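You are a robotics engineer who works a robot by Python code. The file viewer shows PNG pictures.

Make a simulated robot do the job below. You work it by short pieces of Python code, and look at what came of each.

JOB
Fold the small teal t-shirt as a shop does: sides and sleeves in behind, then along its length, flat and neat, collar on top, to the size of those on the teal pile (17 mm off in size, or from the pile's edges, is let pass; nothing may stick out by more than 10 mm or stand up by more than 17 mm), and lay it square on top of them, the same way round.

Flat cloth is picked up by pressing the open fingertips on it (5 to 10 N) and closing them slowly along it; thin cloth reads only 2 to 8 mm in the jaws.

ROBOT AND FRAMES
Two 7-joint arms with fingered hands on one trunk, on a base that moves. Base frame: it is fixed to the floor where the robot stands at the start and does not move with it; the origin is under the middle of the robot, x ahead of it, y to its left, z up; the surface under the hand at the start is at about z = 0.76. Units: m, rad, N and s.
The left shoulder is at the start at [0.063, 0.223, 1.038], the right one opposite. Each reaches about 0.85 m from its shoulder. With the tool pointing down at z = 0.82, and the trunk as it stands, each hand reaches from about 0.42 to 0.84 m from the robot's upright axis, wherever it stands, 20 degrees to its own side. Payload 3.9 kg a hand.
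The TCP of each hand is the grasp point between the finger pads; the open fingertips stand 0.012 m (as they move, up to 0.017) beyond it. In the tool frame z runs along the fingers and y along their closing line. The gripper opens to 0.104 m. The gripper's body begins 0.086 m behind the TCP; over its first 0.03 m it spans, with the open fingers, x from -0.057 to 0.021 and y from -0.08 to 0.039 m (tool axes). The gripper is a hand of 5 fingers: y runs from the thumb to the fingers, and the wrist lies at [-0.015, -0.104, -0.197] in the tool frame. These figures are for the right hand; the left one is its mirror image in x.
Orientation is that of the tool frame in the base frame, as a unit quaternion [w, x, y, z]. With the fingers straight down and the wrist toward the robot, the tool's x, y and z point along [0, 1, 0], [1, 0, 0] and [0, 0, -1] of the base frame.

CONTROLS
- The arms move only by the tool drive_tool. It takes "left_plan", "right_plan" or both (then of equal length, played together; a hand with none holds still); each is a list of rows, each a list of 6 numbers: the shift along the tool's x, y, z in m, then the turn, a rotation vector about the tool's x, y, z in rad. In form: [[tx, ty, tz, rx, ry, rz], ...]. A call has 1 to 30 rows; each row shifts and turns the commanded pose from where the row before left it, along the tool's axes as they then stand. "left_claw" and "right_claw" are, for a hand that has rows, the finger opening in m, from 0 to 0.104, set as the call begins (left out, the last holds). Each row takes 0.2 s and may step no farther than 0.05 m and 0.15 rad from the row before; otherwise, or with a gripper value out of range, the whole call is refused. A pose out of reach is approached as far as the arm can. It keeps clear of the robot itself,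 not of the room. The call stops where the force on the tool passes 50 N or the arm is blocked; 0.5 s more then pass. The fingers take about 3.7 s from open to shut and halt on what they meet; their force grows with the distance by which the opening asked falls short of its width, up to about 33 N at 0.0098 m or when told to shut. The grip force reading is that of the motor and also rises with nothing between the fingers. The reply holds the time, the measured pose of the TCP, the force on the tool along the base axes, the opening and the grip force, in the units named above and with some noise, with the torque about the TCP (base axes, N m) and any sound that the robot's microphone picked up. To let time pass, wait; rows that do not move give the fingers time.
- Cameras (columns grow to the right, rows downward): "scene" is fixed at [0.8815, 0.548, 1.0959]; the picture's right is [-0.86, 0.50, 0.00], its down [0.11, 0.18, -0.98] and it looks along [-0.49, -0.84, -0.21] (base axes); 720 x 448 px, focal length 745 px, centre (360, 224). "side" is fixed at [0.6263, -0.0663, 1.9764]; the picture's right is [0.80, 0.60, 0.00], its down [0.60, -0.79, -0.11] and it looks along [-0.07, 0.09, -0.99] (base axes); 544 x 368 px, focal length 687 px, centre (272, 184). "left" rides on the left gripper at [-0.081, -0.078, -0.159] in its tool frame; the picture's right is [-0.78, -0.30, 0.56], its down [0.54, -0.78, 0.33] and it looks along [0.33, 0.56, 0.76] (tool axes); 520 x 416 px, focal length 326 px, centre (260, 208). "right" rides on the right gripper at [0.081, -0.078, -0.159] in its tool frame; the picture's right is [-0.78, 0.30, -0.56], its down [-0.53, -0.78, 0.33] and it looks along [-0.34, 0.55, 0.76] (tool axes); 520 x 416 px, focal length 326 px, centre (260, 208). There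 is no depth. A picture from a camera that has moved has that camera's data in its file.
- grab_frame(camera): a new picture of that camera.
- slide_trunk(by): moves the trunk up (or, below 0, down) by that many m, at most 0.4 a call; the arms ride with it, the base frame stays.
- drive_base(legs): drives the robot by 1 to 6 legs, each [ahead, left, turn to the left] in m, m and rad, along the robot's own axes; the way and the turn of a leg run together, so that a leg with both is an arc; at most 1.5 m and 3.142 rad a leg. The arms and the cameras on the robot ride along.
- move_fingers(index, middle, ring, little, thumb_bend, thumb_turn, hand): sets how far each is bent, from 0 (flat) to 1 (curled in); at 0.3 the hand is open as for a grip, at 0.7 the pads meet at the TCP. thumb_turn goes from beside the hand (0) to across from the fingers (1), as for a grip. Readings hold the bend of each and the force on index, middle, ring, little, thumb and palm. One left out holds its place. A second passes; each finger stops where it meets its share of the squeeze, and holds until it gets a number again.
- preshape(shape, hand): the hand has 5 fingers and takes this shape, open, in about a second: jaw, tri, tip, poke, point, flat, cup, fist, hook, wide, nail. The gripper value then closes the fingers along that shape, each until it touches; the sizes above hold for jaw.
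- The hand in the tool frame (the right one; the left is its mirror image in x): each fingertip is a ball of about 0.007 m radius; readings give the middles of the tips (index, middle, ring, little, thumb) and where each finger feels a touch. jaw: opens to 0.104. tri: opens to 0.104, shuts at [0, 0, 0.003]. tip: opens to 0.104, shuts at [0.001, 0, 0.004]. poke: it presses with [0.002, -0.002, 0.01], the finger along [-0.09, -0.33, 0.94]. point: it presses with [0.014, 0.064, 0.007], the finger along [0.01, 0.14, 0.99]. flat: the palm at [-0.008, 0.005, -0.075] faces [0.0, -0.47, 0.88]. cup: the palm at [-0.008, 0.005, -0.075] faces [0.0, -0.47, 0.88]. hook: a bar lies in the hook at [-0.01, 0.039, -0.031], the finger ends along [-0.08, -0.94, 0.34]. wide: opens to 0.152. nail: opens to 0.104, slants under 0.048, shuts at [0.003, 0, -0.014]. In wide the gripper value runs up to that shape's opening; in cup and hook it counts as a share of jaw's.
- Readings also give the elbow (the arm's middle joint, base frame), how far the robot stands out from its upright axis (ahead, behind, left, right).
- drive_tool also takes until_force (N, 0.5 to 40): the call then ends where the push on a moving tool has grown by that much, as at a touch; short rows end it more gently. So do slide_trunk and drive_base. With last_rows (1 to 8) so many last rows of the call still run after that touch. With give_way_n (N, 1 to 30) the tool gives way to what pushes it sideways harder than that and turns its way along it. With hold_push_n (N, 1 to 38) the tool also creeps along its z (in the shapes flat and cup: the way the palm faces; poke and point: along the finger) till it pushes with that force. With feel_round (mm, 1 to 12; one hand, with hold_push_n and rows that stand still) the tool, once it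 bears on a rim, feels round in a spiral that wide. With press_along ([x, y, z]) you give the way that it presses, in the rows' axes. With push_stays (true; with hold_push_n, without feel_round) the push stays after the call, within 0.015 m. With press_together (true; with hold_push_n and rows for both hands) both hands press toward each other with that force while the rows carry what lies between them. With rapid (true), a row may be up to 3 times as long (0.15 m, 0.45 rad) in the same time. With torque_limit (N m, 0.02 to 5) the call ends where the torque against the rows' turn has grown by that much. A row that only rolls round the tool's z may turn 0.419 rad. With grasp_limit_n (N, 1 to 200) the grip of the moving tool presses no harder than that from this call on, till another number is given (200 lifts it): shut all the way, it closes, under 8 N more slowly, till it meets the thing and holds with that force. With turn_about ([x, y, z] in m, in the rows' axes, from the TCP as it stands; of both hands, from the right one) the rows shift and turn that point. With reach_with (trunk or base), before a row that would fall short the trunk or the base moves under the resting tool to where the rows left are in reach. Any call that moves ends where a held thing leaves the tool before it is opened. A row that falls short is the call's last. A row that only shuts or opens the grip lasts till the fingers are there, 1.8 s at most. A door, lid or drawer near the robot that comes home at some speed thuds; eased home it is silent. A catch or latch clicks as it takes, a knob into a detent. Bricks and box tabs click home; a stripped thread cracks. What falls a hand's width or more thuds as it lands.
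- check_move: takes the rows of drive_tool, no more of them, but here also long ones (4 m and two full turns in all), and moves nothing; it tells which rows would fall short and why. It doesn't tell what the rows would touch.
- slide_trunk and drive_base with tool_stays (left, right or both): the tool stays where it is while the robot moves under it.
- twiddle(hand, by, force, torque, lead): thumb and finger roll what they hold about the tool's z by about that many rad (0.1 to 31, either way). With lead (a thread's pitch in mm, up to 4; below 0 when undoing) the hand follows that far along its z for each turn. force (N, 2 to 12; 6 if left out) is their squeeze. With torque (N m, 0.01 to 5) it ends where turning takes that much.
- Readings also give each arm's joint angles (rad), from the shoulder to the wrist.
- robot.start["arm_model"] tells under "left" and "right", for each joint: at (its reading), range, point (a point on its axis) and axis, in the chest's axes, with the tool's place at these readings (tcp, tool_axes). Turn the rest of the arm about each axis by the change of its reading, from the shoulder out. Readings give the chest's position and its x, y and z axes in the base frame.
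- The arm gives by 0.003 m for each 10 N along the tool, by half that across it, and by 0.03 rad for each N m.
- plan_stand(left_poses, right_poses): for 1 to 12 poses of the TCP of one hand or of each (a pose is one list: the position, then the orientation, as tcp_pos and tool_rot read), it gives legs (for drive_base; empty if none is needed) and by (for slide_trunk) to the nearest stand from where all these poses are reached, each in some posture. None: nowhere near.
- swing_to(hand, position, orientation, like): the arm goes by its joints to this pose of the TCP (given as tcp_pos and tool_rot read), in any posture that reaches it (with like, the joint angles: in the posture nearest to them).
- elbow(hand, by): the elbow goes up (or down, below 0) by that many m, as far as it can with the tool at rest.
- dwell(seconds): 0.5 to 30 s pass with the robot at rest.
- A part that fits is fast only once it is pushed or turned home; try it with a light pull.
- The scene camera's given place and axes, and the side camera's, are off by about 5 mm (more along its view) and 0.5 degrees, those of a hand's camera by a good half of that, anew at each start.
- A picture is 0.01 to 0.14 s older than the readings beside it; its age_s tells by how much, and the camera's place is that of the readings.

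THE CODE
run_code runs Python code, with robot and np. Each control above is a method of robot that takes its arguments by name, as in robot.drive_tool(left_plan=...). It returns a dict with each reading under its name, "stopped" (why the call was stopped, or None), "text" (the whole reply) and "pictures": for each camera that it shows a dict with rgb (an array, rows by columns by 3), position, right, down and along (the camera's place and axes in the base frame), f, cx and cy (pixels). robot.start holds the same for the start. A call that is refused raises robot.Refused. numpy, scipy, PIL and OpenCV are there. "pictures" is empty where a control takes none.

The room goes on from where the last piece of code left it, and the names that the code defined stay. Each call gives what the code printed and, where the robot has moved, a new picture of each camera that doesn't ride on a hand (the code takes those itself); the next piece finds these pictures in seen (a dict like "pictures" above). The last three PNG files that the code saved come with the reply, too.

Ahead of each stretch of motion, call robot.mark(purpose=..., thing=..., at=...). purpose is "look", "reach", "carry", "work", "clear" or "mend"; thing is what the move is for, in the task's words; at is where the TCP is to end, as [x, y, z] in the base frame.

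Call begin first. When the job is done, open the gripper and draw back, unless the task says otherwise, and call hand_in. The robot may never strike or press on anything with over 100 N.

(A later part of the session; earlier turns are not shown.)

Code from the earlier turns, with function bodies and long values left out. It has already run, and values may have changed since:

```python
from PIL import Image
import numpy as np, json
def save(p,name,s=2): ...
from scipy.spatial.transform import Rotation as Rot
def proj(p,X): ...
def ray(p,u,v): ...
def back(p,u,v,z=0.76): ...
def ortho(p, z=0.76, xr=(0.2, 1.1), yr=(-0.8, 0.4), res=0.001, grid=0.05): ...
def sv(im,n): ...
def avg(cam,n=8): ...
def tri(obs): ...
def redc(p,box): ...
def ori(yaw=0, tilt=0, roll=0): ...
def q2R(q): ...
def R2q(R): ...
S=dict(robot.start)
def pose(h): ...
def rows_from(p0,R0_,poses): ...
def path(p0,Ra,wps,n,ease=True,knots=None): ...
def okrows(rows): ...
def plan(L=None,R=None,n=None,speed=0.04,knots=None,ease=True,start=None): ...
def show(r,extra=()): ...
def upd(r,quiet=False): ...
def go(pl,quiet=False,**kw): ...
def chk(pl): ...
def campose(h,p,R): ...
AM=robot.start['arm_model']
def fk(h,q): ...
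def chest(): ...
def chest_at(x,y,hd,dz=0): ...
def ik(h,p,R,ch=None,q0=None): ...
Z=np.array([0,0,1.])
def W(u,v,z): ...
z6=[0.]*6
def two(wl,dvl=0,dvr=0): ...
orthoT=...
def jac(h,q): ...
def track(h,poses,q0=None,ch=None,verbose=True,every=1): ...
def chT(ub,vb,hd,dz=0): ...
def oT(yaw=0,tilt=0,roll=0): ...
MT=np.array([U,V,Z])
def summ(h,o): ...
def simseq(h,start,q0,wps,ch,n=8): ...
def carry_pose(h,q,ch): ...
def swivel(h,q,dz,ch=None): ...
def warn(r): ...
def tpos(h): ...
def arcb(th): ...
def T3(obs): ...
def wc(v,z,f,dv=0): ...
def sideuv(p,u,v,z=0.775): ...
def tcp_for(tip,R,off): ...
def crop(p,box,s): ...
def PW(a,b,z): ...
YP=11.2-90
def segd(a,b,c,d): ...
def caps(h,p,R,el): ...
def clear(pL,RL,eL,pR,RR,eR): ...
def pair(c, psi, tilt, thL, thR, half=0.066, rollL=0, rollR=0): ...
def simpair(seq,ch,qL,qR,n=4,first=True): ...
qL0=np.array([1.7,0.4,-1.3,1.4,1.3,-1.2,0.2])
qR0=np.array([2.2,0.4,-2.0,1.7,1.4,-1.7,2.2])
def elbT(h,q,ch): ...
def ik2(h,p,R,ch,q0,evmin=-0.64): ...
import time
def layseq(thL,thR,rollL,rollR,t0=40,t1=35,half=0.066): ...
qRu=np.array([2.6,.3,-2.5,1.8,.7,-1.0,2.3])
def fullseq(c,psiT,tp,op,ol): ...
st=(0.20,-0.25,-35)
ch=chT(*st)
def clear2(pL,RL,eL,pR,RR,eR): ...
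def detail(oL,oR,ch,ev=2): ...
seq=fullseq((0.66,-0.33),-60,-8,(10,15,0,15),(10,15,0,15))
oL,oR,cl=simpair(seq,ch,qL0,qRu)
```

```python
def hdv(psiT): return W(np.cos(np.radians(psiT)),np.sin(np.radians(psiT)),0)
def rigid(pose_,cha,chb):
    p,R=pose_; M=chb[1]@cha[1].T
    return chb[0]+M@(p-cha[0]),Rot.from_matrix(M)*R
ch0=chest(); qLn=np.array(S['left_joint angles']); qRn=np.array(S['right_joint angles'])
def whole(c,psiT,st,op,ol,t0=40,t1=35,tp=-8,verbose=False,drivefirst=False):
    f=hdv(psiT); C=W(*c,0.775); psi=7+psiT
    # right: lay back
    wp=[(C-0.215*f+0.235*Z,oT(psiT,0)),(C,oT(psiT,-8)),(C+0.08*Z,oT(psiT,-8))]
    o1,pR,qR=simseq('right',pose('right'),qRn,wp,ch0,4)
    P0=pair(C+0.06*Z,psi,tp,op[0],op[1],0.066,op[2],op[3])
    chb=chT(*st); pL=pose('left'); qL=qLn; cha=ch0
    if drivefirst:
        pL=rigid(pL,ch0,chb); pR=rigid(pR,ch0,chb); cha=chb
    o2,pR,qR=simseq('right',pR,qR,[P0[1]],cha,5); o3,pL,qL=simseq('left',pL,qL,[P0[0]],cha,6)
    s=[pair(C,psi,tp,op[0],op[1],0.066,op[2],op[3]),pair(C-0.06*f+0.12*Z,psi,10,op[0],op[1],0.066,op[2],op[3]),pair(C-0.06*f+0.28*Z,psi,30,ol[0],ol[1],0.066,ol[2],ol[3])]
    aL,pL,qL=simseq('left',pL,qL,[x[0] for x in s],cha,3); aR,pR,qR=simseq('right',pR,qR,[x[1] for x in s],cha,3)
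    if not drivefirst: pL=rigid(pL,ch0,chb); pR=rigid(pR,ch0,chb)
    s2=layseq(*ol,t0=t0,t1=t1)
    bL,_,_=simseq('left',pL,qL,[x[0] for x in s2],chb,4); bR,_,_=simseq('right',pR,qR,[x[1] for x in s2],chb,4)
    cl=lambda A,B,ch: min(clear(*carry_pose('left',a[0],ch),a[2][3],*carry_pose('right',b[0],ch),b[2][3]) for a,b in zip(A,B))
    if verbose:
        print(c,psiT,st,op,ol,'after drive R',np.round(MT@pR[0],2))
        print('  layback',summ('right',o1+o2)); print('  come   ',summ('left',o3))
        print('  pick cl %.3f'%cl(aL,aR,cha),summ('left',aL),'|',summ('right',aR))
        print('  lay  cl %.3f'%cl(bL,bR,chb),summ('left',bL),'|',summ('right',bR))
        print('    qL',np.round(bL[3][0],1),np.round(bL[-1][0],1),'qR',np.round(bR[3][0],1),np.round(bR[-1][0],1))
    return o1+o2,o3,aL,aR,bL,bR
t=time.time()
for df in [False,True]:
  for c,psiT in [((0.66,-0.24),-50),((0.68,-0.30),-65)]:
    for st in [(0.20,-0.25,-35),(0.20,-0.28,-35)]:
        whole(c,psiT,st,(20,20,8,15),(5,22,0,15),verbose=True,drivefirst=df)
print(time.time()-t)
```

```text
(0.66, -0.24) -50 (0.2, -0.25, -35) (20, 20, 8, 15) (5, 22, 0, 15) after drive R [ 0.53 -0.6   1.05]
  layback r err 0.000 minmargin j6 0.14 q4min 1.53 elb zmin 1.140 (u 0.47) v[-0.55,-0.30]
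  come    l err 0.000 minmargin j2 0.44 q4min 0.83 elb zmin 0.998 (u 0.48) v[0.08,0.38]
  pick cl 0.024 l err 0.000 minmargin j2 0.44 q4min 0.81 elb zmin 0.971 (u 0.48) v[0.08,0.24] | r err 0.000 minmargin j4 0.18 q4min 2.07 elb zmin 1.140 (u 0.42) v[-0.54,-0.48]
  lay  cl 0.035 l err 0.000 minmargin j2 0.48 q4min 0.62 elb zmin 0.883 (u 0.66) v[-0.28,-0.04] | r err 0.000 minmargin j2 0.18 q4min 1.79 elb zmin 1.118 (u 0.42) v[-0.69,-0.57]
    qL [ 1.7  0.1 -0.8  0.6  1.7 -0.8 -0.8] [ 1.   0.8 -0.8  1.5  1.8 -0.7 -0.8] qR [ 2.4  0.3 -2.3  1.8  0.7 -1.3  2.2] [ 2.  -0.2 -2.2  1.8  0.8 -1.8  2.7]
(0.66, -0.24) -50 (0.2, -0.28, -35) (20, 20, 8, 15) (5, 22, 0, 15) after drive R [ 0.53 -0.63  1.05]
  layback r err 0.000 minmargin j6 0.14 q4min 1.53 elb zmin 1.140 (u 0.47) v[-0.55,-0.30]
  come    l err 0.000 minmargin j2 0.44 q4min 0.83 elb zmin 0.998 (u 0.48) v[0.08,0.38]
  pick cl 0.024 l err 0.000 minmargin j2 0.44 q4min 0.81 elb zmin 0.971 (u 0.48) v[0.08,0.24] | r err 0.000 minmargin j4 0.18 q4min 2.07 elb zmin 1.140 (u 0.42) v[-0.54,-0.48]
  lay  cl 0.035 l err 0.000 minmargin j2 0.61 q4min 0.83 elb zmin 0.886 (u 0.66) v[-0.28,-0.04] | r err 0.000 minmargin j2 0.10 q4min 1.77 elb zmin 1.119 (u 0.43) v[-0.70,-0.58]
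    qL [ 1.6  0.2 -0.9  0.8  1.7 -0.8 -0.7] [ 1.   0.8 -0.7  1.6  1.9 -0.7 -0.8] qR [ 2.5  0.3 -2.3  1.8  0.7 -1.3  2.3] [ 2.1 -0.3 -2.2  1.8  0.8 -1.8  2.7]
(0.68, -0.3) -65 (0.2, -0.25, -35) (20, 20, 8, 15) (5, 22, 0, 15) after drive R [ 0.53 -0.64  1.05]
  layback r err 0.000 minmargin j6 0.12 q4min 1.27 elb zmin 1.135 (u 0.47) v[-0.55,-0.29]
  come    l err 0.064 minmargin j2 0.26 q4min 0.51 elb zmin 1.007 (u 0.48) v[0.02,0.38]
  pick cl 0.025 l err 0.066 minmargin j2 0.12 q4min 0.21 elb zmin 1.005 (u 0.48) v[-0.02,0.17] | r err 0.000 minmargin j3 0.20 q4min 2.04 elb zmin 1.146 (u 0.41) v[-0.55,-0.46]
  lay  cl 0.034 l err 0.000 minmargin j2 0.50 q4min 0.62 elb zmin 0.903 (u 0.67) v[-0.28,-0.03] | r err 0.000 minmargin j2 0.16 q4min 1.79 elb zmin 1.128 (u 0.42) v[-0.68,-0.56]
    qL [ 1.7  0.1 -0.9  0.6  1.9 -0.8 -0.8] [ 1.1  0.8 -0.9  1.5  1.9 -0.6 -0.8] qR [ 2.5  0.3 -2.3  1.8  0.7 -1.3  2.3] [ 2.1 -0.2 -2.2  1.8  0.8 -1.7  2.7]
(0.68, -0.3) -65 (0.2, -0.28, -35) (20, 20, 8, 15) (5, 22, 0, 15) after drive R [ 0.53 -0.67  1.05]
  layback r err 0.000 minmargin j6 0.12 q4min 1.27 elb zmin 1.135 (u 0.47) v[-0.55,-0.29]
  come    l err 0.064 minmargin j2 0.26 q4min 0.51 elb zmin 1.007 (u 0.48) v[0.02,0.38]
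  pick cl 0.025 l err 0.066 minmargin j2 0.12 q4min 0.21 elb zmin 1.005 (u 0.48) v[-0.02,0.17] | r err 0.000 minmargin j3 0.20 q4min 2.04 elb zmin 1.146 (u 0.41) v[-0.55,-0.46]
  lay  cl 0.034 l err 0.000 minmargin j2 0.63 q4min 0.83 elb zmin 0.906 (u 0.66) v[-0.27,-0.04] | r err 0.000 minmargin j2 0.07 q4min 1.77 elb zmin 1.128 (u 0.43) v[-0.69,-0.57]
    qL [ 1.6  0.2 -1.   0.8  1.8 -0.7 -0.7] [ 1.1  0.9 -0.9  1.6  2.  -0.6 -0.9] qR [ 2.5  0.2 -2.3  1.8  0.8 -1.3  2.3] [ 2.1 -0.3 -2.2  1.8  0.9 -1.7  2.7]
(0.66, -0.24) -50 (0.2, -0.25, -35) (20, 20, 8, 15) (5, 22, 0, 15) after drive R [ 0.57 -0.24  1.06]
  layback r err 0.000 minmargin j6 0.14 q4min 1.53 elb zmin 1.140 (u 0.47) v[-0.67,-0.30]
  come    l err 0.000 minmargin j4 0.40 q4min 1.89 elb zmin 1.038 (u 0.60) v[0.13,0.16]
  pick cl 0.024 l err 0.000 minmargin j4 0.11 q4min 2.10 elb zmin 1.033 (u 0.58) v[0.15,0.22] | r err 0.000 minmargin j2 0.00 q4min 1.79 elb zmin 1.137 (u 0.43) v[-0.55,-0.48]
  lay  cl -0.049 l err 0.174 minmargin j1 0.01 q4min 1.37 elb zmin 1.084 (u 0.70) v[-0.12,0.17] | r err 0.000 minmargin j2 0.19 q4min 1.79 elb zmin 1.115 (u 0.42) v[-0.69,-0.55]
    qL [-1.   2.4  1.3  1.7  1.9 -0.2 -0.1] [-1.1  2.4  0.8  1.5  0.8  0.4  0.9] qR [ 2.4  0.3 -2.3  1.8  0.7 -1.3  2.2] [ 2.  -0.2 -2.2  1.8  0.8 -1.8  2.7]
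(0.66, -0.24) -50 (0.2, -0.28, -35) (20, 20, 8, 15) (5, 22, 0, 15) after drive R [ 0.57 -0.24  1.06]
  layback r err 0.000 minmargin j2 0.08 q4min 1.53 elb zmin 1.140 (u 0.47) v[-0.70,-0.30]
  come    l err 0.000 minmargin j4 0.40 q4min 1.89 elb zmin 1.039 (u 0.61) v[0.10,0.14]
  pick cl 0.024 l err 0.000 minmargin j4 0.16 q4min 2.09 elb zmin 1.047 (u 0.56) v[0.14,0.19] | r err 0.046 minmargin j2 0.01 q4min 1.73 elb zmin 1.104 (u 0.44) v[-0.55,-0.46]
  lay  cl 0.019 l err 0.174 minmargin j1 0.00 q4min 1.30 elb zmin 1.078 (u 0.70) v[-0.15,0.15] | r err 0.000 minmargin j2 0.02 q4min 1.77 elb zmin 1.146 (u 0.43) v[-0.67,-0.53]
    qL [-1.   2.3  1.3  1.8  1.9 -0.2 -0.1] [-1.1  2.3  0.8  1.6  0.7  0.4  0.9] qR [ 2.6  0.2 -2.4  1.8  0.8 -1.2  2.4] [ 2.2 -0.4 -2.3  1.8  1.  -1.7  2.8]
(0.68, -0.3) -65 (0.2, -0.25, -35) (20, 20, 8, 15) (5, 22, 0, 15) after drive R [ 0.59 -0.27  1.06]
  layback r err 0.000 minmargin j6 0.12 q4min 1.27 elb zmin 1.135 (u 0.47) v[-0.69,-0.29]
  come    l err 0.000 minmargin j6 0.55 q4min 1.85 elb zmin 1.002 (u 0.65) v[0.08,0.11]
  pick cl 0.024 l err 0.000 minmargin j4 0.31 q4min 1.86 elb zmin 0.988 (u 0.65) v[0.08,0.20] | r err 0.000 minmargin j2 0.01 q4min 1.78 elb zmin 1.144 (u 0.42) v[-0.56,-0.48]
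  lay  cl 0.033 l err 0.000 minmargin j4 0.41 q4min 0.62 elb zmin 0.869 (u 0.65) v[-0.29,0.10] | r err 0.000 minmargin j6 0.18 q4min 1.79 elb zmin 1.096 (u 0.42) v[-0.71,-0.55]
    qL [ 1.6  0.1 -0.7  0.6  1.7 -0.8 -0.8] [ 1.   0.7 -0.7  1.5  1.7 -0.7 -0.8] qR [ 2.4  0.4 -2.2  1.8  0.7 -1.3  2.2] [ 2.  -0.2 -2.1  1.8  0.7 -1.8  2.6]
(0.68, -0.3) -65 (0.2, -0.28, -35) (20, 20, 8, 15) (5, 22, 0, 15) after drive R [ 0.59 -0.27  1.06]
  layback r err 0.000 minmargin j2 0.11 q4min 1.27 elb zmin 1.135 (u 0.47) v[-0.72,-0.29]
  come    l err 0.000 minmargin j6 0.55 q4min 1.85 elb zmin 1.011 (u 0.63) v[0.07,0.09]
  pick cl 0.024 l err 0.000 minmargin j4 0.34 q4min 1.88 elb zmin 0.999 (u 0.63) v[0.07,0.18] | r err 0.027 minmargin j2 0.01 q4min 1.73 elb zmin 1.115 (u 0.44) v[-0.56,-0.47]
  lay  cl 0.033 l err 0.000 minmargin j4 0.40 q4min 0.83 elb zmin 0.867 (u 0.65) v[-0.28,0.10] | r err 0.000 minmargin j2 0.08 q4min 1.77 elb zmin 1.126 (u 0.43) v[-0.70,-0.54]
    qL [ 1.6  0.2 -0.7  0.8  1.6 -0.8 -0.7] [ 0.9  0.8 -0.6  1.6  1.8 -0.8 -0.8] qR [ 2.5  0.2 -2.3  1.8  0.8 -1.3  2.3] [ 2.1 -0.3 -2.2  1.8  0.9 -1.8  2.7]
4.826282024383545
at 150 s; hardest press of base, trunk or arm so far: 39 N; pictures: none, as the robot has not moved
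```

```python
def score(x,verbose=False):
    ub,vb,hd,thL,thR,rR,t0,t1,psiT=x
    o1,o3,aL,aR,bL,bR=whole((0.66,-0.24),psiT,(ub,vb,hd),(20,20,8,15),(thL,thR,0,rR),t0,t1,verbose=verbose)
    chb=chT(ub,vb,hd)
    cl=min(clear(*carry_pose('left',a[0],chb),a[2][3],*carry_pose('right',b[0],chb),b[2][3]) for a,b in zip(bL,bR))
    err=max(x[1] for x in o3+aL+aR+bL+bR)
    ev=min((MT@x[2][3])[1] for x in bR); ez=min(x[2][3][2] for x in bL); q4=min(x[0][3] for x in bL)
    rg=np.array(AM['right']['range']); q=np.array([x[0] for x in bR]); mar=np.minimum(q-rg[:,0],rg[:,1]-q).min()
    return 50*err+20*max(0,-0.64-ev)+20*max(0,0.028-cl)+1.0*max(0,0.8-q4)+3*max(0,0.15-mar)+10*max(0,0.88-ez)+0.004*(abs(thL)+abs(thR))
rng=np.random.default_rng(0)
lo=np.array([0.15,-0.30,-50,-5,8,5,30,25,-58]); hi=np.array([0.21,-0.18,-20,20,35,20,55,45,-45])
best=np.array([0.2,-0.24,-38,5,20,15,40,35,-50.]); bs=score(best); t=time.time()
while time.time()-t<55:
    x=np.clip(best+rng.normal(size=9)*(hi-lo)*0.15*(rng.random(9)<0.5),lo,hi); s=score(x)
    if s<bs: best,bs=x,s
print(np.round(best,3),bs); score(best,True)
```

```text
[  0.187  -0.226 -41.6     2.242  16.1    20.     47.244  28.437 -52.268] 0.15413110826863508
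(0.66, -0.24) -52.26768318408661 (np.float64(0.1867749370260428), np.float64(-0.22647576902025618), np.float64(-41.600370330925834)) (20, 20, 8, 15) (np.float64(2.2419376537164686), np.float64(16.100031629193538), 0, np.float64(20.0)) after drive R [ 0.48 -0.61  1.05]
  layback r err 0.000 minmargin j6 0.13 q4min 1.47 elb zmin 1.140 (u 0.47) v[-0.54,-0.29]
  come    l err 0.000 minmargin j2 0.42 q4min 0.78 elb zmin 0.999 (u 0.48) v[0.07,0.38]
  pick cl 0.024 l err 0.000 minmargin j2 0.41 q4min 0.75 elb zmin 0.973 (u 0.48) v[0.07,0.24] | r err 0.000 minmargin j4 0.20 q4min 2.07 elb zmin 1.143 (u 0.42) v[-0.54,-0.46]
  lay  cl 0.024 l err 0.000 minmargin j2 0.65 q4min 0.80 elb zmin 0.917 (u 0.68) v[-0.26,-0.04] | r err 0.000 minmargin j2 0.15 q4min 1.62 elb zmin 1.119 (u 0.38) v[-0.64,-0.56]
    qL [ 1.6  0.2 -0.8  0.8  1.7 -0.6 -0.8] [ 1.1  0.9 -0.9  1.6  1.7 -0.6 -0.5] qR [ 2.4  0.1 -2.3  1.6  0.6 -1.3  2.4] [ 2.1 -0.3 -2.2  1.7  0.8 -1.6  2.7]
at 150 s; hardest press of base, trunk or arm so far: 39 N; pictures: none, as the robot has not moved
```

```python
psiT=-51; f=hdv(psiT); C=W(0.66,-0.24,0.783)
A0=C-0.245*f; A0[2]=1.02
A1=C-0.215*f; A1[2]=0.985
pl=plan(R=[(A0,oT(psiT,0))],speed=0.03)
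p2=plan(R=[(A1,oT(psiT,0)),(C-0.06*f+0.045*Z,oT(psiT,-8)),(C,oT(psiT,-12))],speed=0.022,start={'right':(A0,oT(psiT,0))})
pl={'right_plan':pl['right_plan']+p2['right_plan']}
print(len(pl['right_plan']))
r=chk(pl)
if 'every row' in r['text']:
    robot.mark(purpose='mend',thing='small teal t-shirt: lay it back to take it by both corners',at=list(C))
    r=go(pl); warn(r)
    Q={c:avg(c,3) for c in ['scene','side','left','right']}
    Image.fromarray(Q['scene']['rgb']).resize((1440,896),Image.LANCZOS).save('a.png')
    sv(orthoT(Q['side'],z=0.775,ur=(0.38,0.78),vr=(-0.35,0.08),res=0.0005),'o1.png')
    Image.fromarray(np.hstack([Q['left']['rgb'],Q['right']['rgb']])).resize((1820,728),Image.LANCZOS).save('h.png')
```

```text
27
every row is in reach
right fingertips at the last pose, as now bent (base frame): [[0.693, -0.153, 0.778], [0.681, -0.167, 0.778], [0.665, -0.178, 0.782], [0.657, -0.191, 0.794], [0.678, -0.152, 0.78]]
stopped None; time 155.5; 
left [0.506, 0.2792, 0.9905] ypr [-46.2  -1.    0. ] F [-0.1, 0.4, 0.1] gap 0.1008 grip 0.1 ff [0.1, 0.0, 0.1, 0.0, 0.0, 0.0] elb [0.19, 0.428, 1.042]
right [0.6845, -0.1576, 0.7824] ypr [-44.  -11.8   0.1] F [0.3, 0.3, 0.2] gap 0.0 grip 16.3 ff [0.1, 0.0, 0.0, 0.1, 0.0, 0.1] elb [0.526, -0.397, 1.094]
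at 156 s; hardest press of base, trunk or arm so far: 39 N; pictures: scene, side, a.png, o1.png, h.png
```

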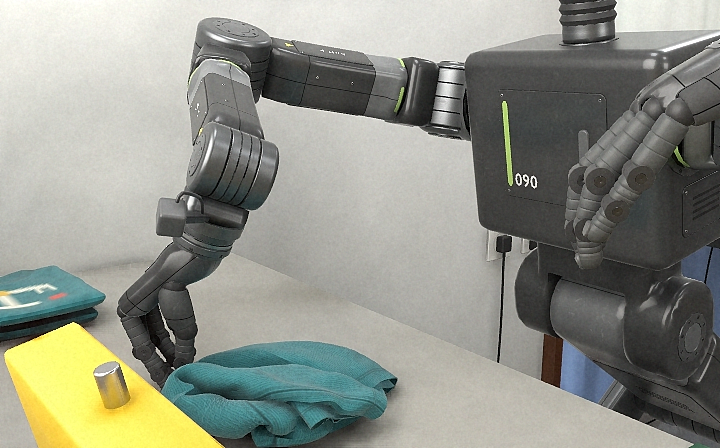

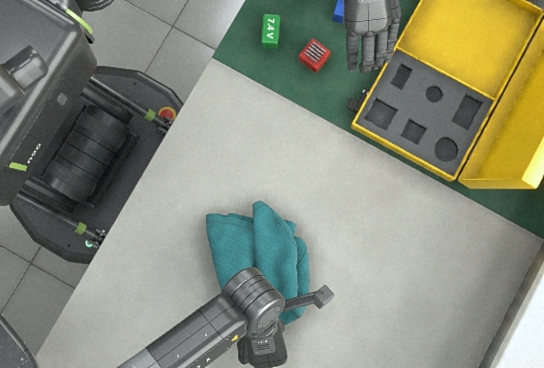

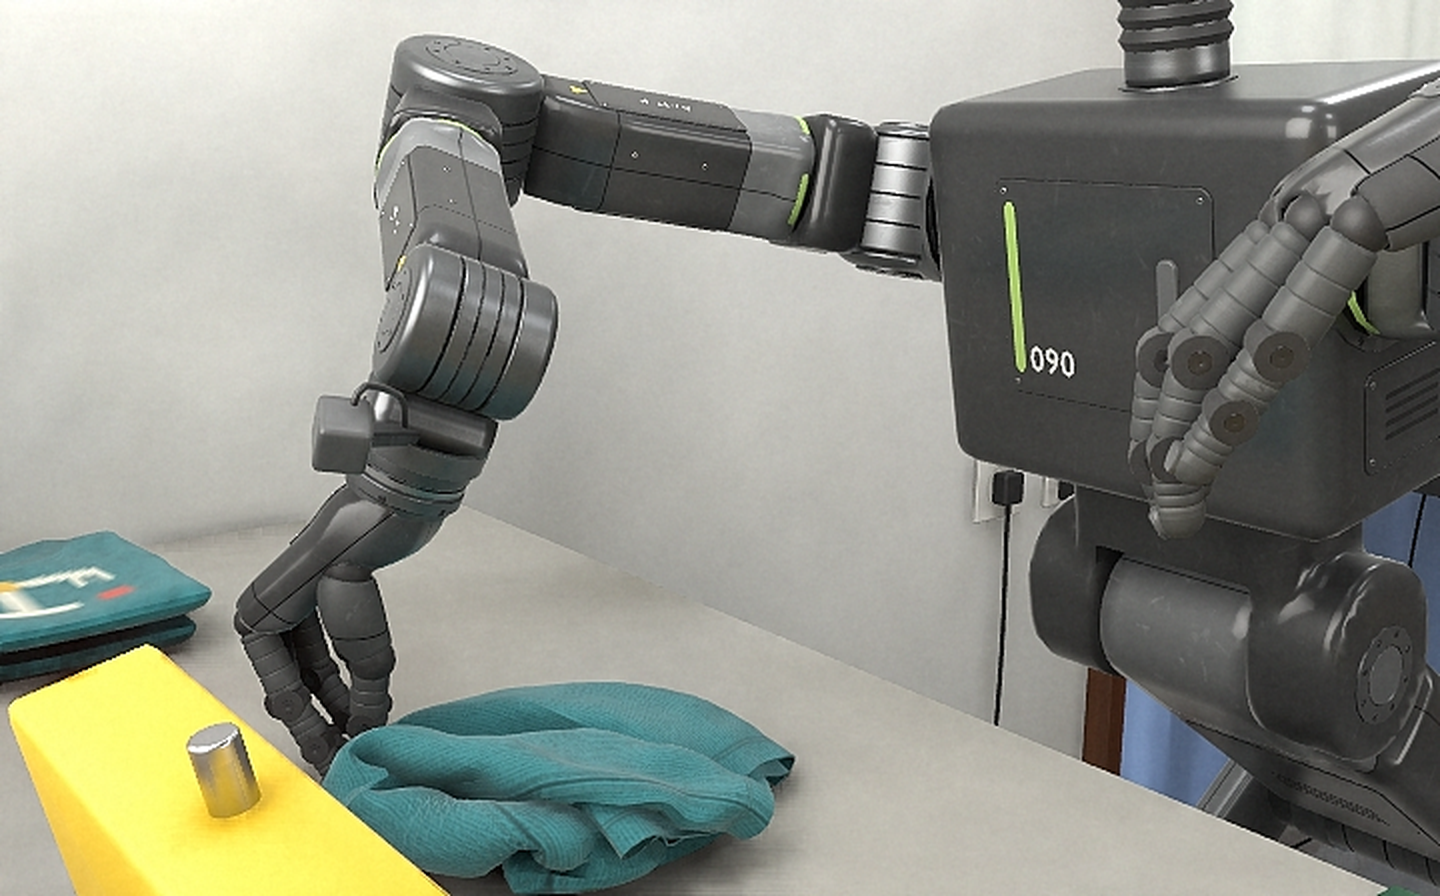

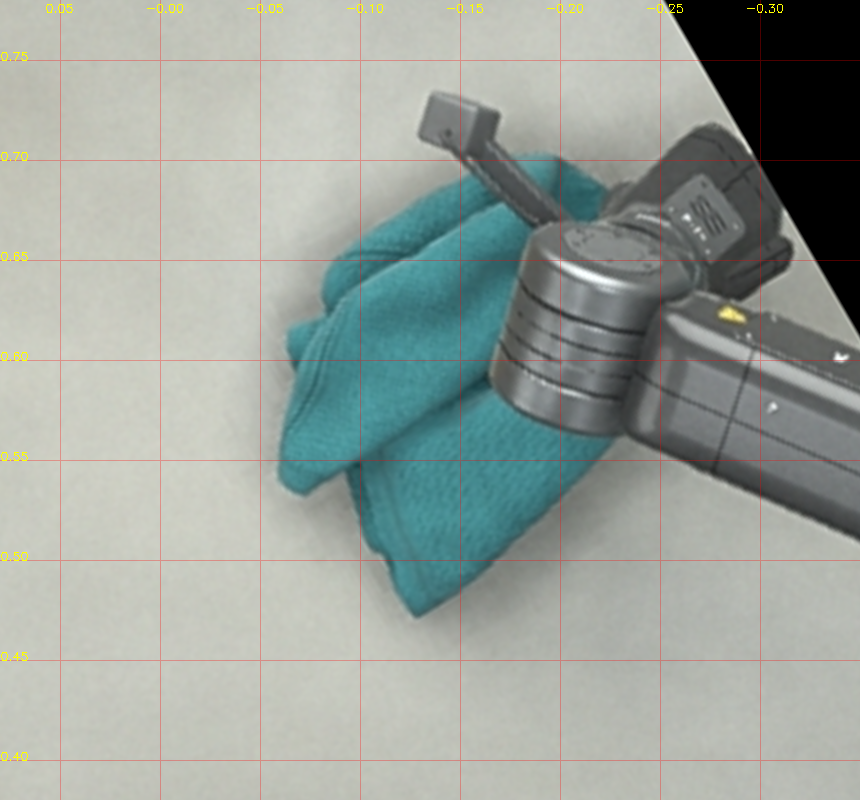

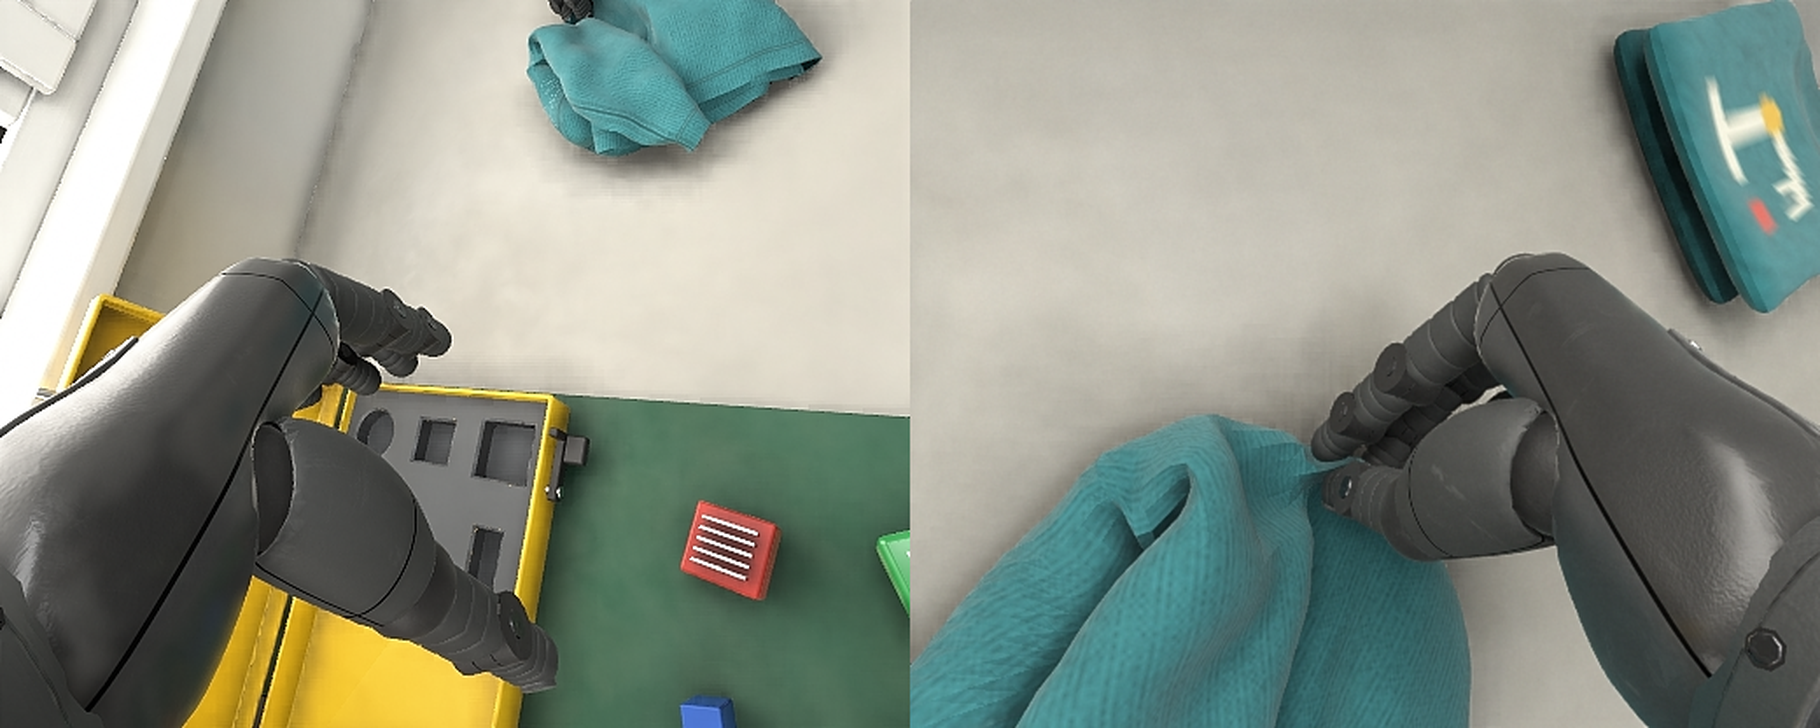

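```python
Q={c:avg(c,8) for c in ['scene','side','left','right']}
def cropz(p,box,k,name,gain=1.0):
    a=np.clip(p['rgb'].astype(float)*gain,0,255).astype(np.uint8)
    im=Image.fromarray(a).crop(box); im=im.resize((int(im.width*k),int(im.height*k)),Image.LANCZOS); im.save(name)
cropz(Q['scene'],(130,320,420,448),5,'a.png',1.5)
cropz(Q['left'],(280,0,490,110),7,'b.png',1.2)
cropz(Q['right'],(0,200,340,416),4,'c.png',1.3)
```

```text
at 156 s; hardest press of base, trunk or arm so far: 39 N; pictures: a.png, b.png, c.png
```

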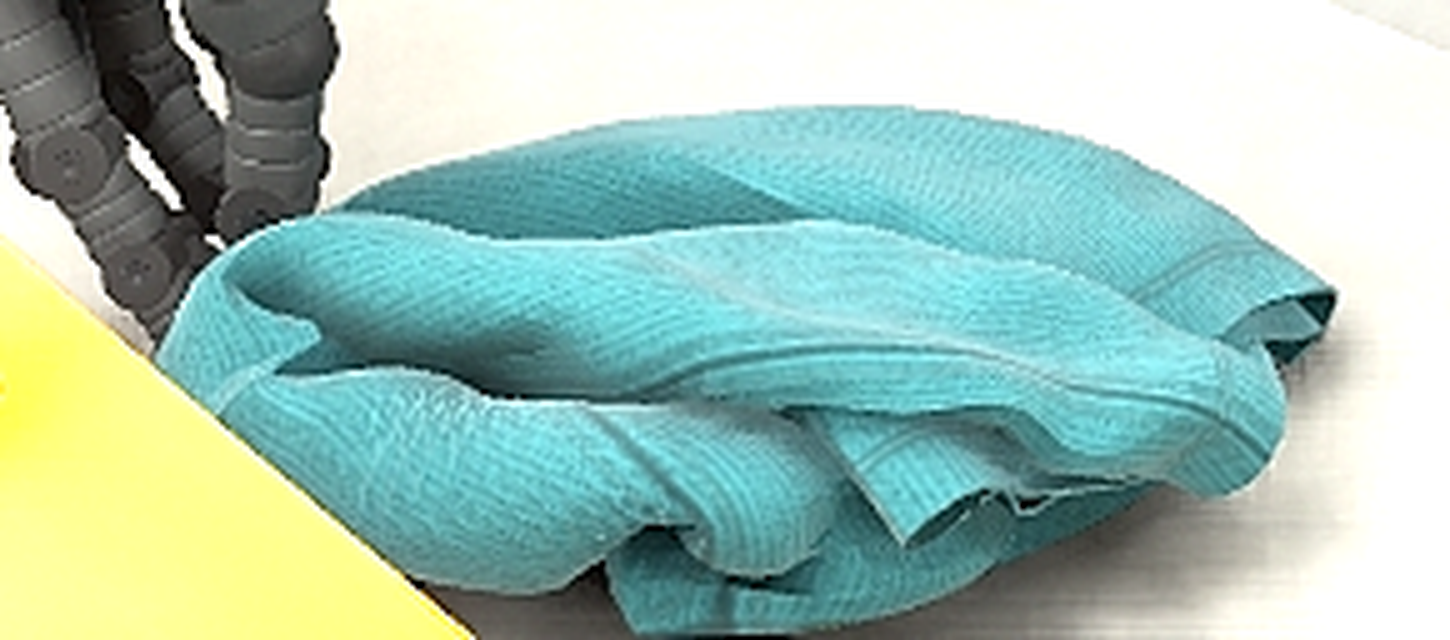

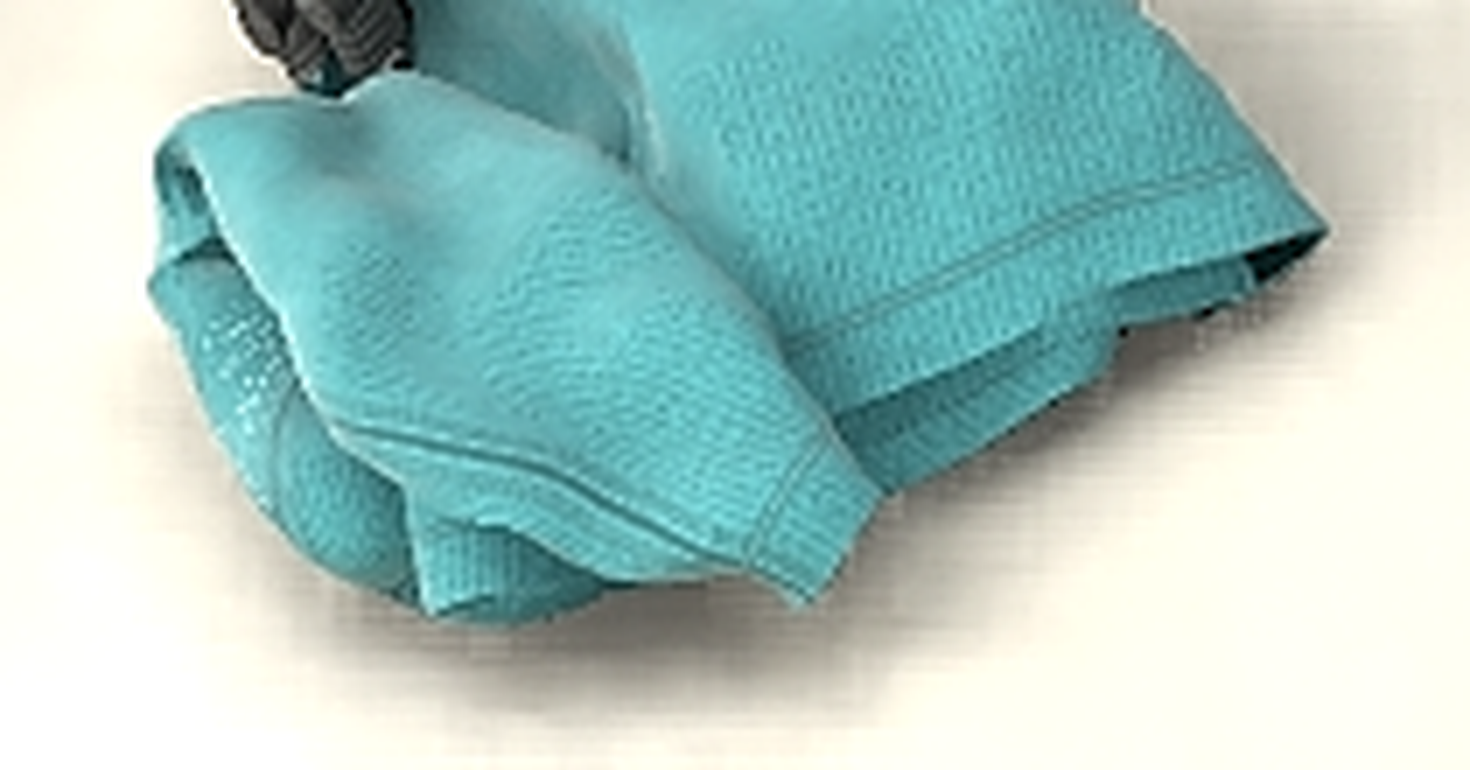

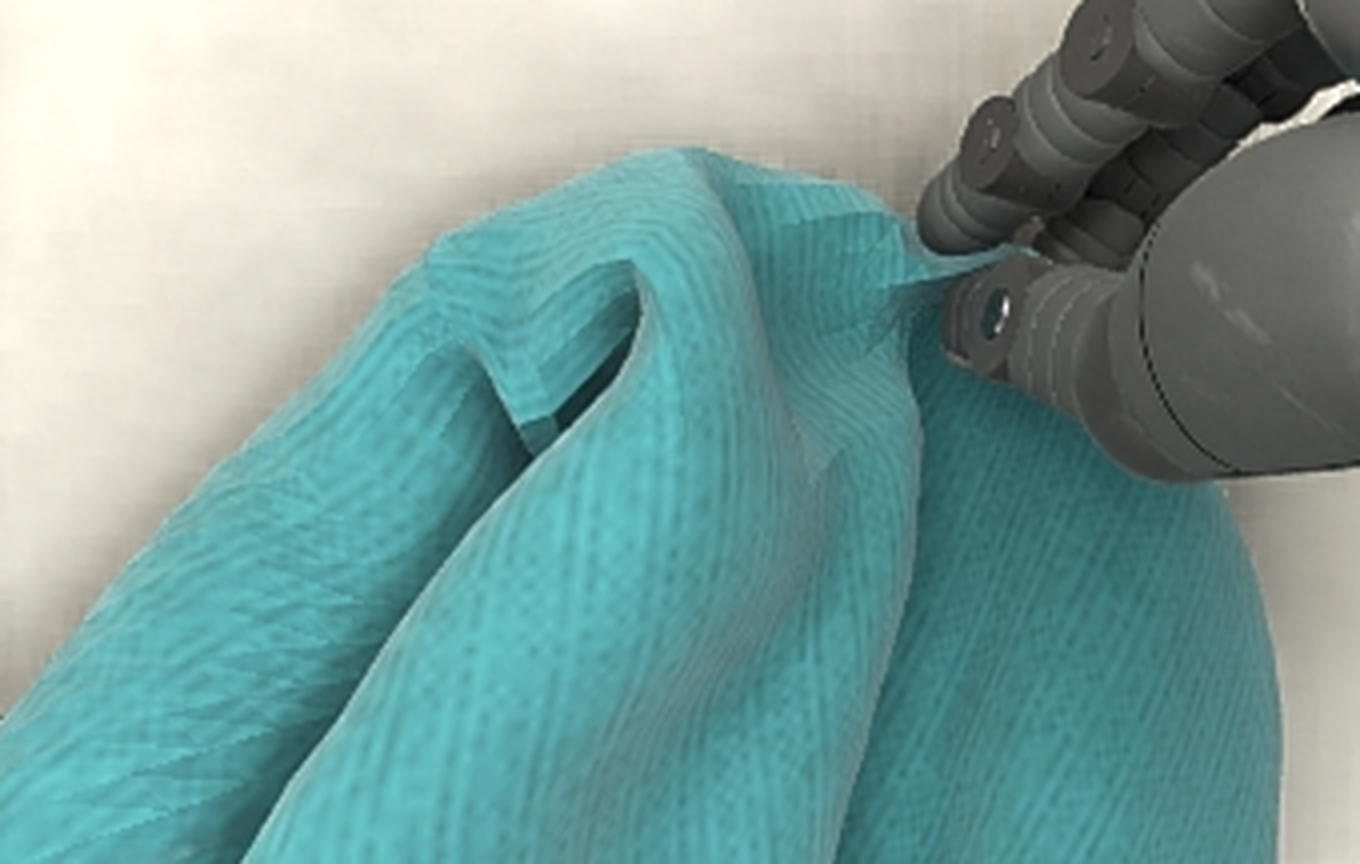

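```python
p0,R0_=pose('right')
plR=plan(R=[(p0+0.035*Z,R0_),(W(0.61,-0.29,0.88),oT(-35,0)),(W(0.52,-0.30,0.90),oT(-10,0))],n=12)['right_plan']
plR=[z6]*4+plR if not callable(z6) and np.ndim(z6)==1 else [[0]*6]*4+plR
plL=plan(L=[(W(0.60,0.08,0.97),oT(-55,0)),(W(0.67,-0.01,0.92),oT(-60,0))],n=16)['left_plan']
pl={'right_plan':plR,'left_plan':plL}
r=chk(pl)
if 'every row' in r['text']:
    robot.mark(purpose='mend',thing='small teal t-shirt: let go and come round to unroll its far side',at=list(W(0.52,-0.30,0.90)))
    r=go(pl,right_claw=0.03,left_claw=0.03); warn(r)
    Q={c:avg(c,6) for c in ['scene','side','left','right']}
    cropz(Q['scene'],(130,300,420,448),5,'a.png',1.4)
    sv(orthoT(Q['side'],z=0.785,ur=(0.44,0.76),vr=(-0.30,0.0),res=0.0003),'o1.png')
    Image.fromarray(np.hstack([Q['left']['rgb'],Q['right']['rgb']])).resize((1820,728),Image.LANCZOS).save('h.png')
```

```text
every row is in reach
left fingertips at the last pose, as now bent (base frame): [[0.696, 0.021, 0.917], [0.71, 0.031, 0.917], [0.724, 0.041, 0.92], [0.734, 0.052, 0.938], [0.632, 0.116, 0.918]]
right fingertips at the last pose, as now bent (base frame): [[0.557, -0.225, 0.896], [0.557, -0.244, 0.896], [0.552, -0.262, 0.9], [0.552, -0.277, 0.912], [0.545, -0.235, 0.896]]
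stopped None; time 159.8; 
left [0.6669, 0.0705, 0.9194] ypr [-53.   -0.1  -0.1] F [-0.1, 0.4, 0.4] gap 0.029 grip 0.1 ff [0.0, 0.0, 0.0, 0.1, 0.0, 0.0] elb [0.3871, 0.331, 1.009]
right [0.5533, -0.2341, 0.8998] ypr [-3.1 -0.   0.2] F [0.5, 0.0, 0.6] gap 0.0308 grip 0.2 ff [0.0, 0.0, 0.1, 0.0, 0.0, 0.0] elb [0.437, -0.539, 1.165]
at 160 s; hardest press of base, trunk or arm so far: 39 N; pictures: scene, side, a.png, o1.png, h.png
```

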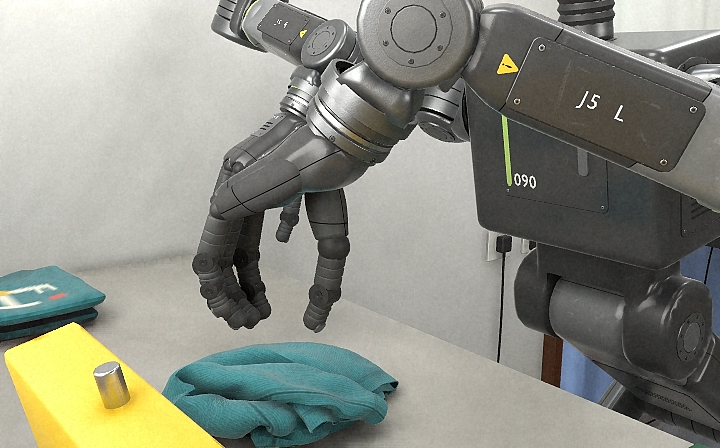

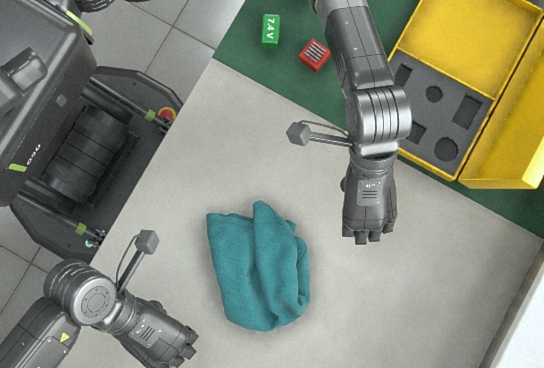

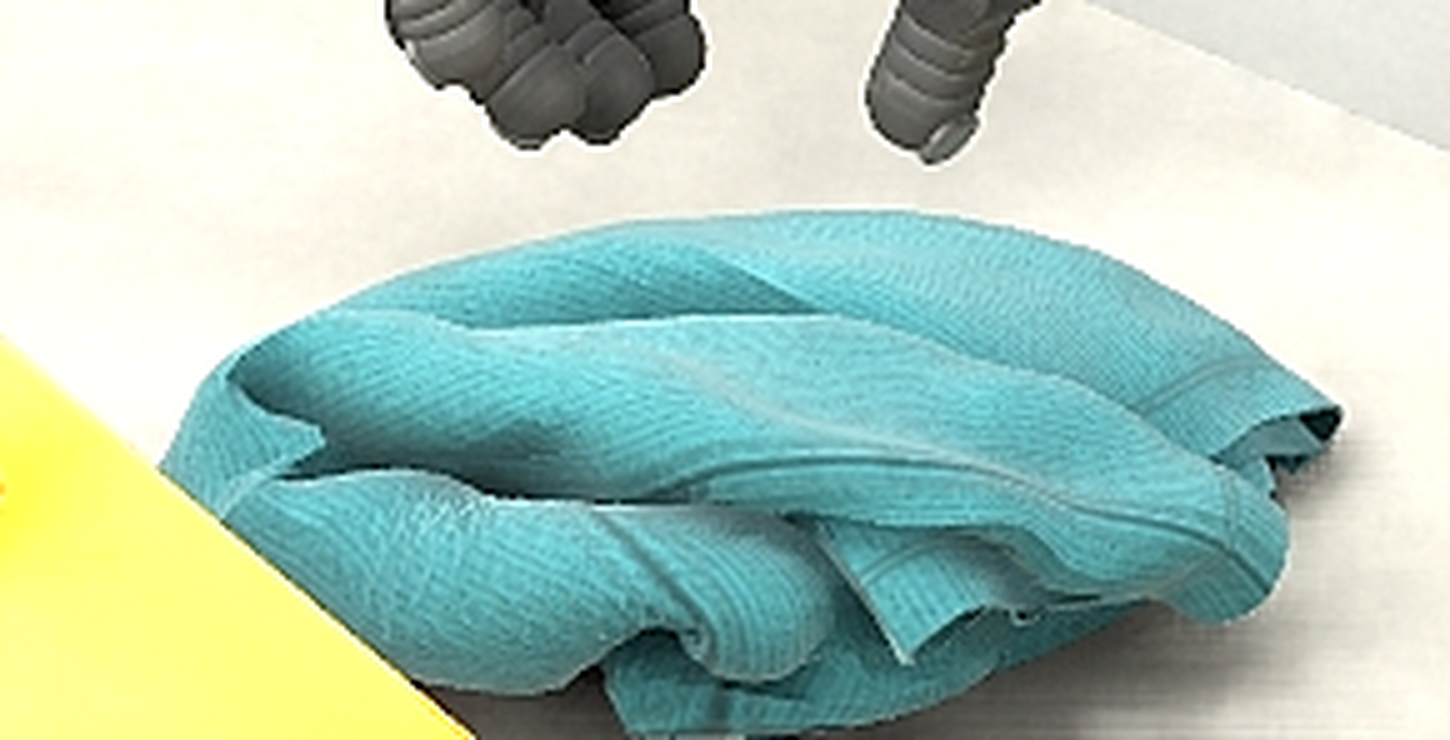

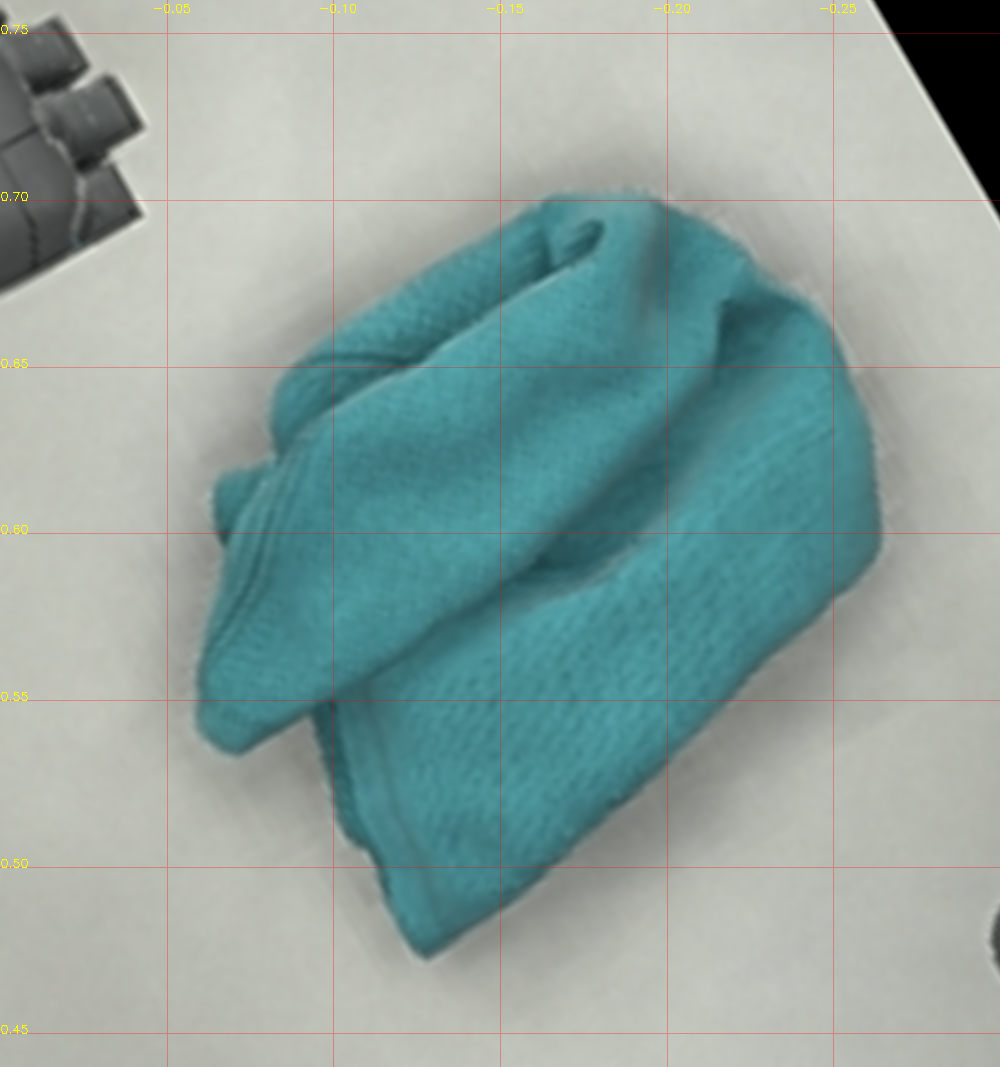

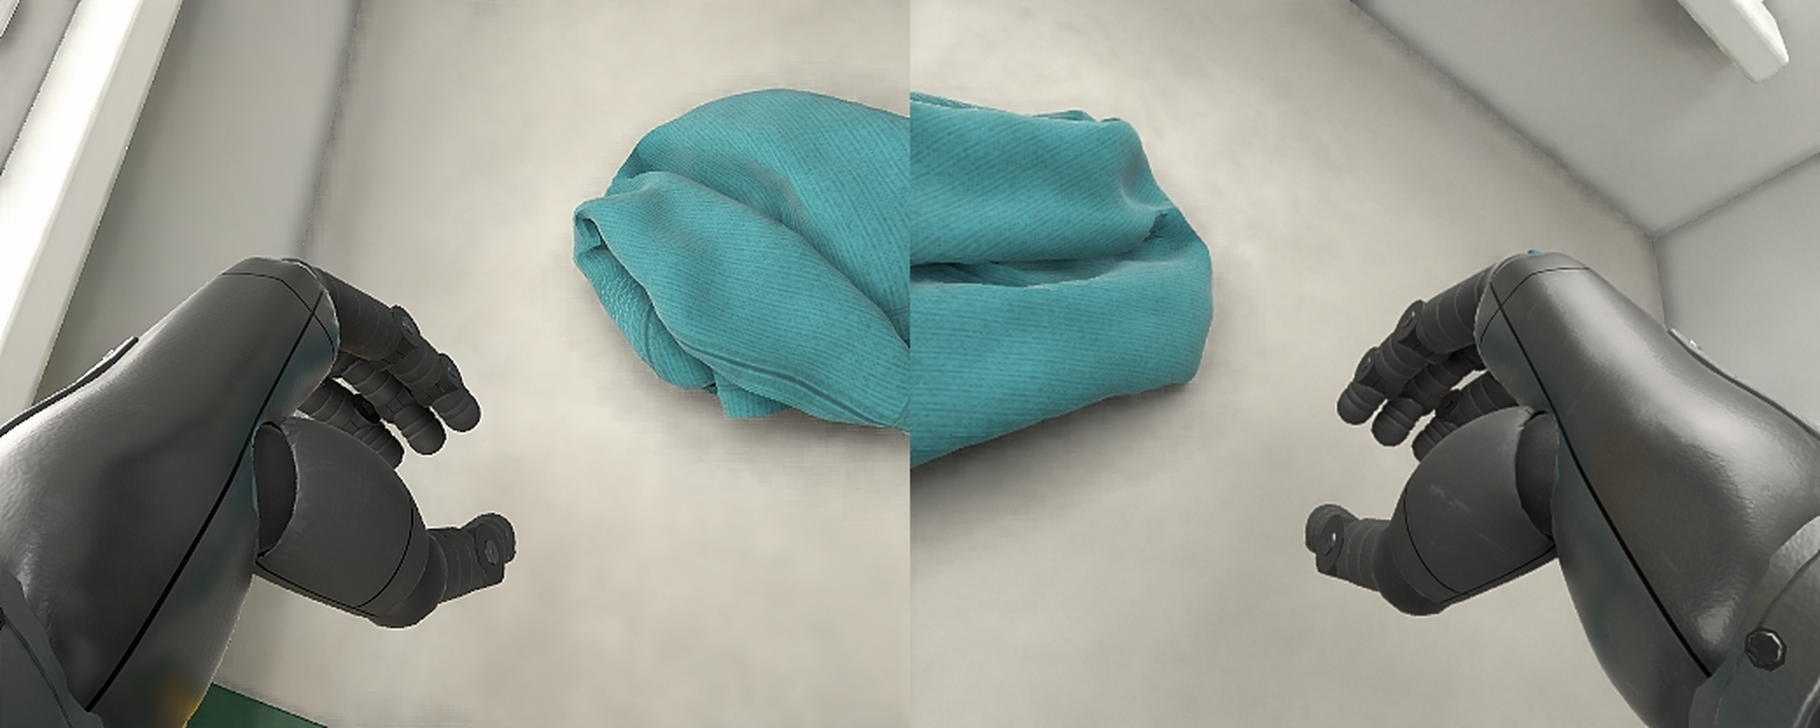

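```python
def sidepix(u,v,z=0.785): return proj(Q['side'],W(u,v,z))
def oz(px,py): return (0.76-py*0.0003, 0.0-px*0.0003)
def t2(o,sc=None,le=None,ri=None):
    obs=[(Q['side'],*sidepix(*oz(*o)))]
    if sc: obs.append((Q['scene'],130+sc[0]/5,300+sc[1]/5))
    if le: obs.append((Q['left'],le[0]/1.75,le[1]/1.75))
    if ri: obs.append((Q['right'],(ri[0]-910)/1.75,ri[1]/1.75))
    X,e=tri(obs); return np.round(MT@X,3),e
print('near hem corner',t2((428,957),(1340,410)))
print('eye',t2((602,222),(232,380),(582,218)))
print('tab',t2((218,478),(905,660),(724,416)))
print('seam end',t2((203,690),(1275,590)))
print('seam rim',t2((400,372),(690,492),(690,355)))
print('near fold corner',t2((880,545),None,None,(1195,380)))
print('pinch dent',t2((725,300),None,(622,180),(1160,212)))
print('armhole',t2((400,360),(590,510),(650,315)))
cropz(Q['left'],(310,30,520,260),5,'b.png',1.3)
cropz(Q['right'],(0,40,200,290),4.5,'c.png',1.3)
```

```text
near hem corner (array([ 0.468, -0.126,  0.767]), [array([-0.7, -1.8]), array([-3.1,  0.3])])
eye (array([ 0.688, -0.18 ,  0.812]), [array([-2.2, -1.1]), array([-0.5,  1.6]), array([-3.8, -0.1])])
tab (array([ 0.615, -0.065,  0.782]), [array([-0.8, -0.3]), array([-0.9, -0. ]), array([-1.2,  0.9])])
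seam end (array([ 0.547, -0.056,  0.778]), [array([-1.5, -3.6]), array([-7.4,  0.6])])
seam rim (array([ 0.636, -0.109,  0.795]), [array([-2.9, -9.4]), array([-4.2,  8. ]), array([-10.2, -13.9])])
near fold corner (array([ 0.596, -0.269,  0.753]), [array([-0.6,  0.6]), array([-1.4, -0.8])])
pinch dent (array([ 0.669, -0.217,  0.785]), [array([-0.4, -0.4]), array([1. , 1.4]), array([ 2.4, -1.3])])
armhole (array([ 0.648, -0.119,  0.798]), [array([-1.3, -1.6]), array([-2.1,  1. ]), array([-1.9, -0.9])])
at 160 s; hardest press of base, trunk or arm so far: 39 N; pictures: b.png, c.png
```

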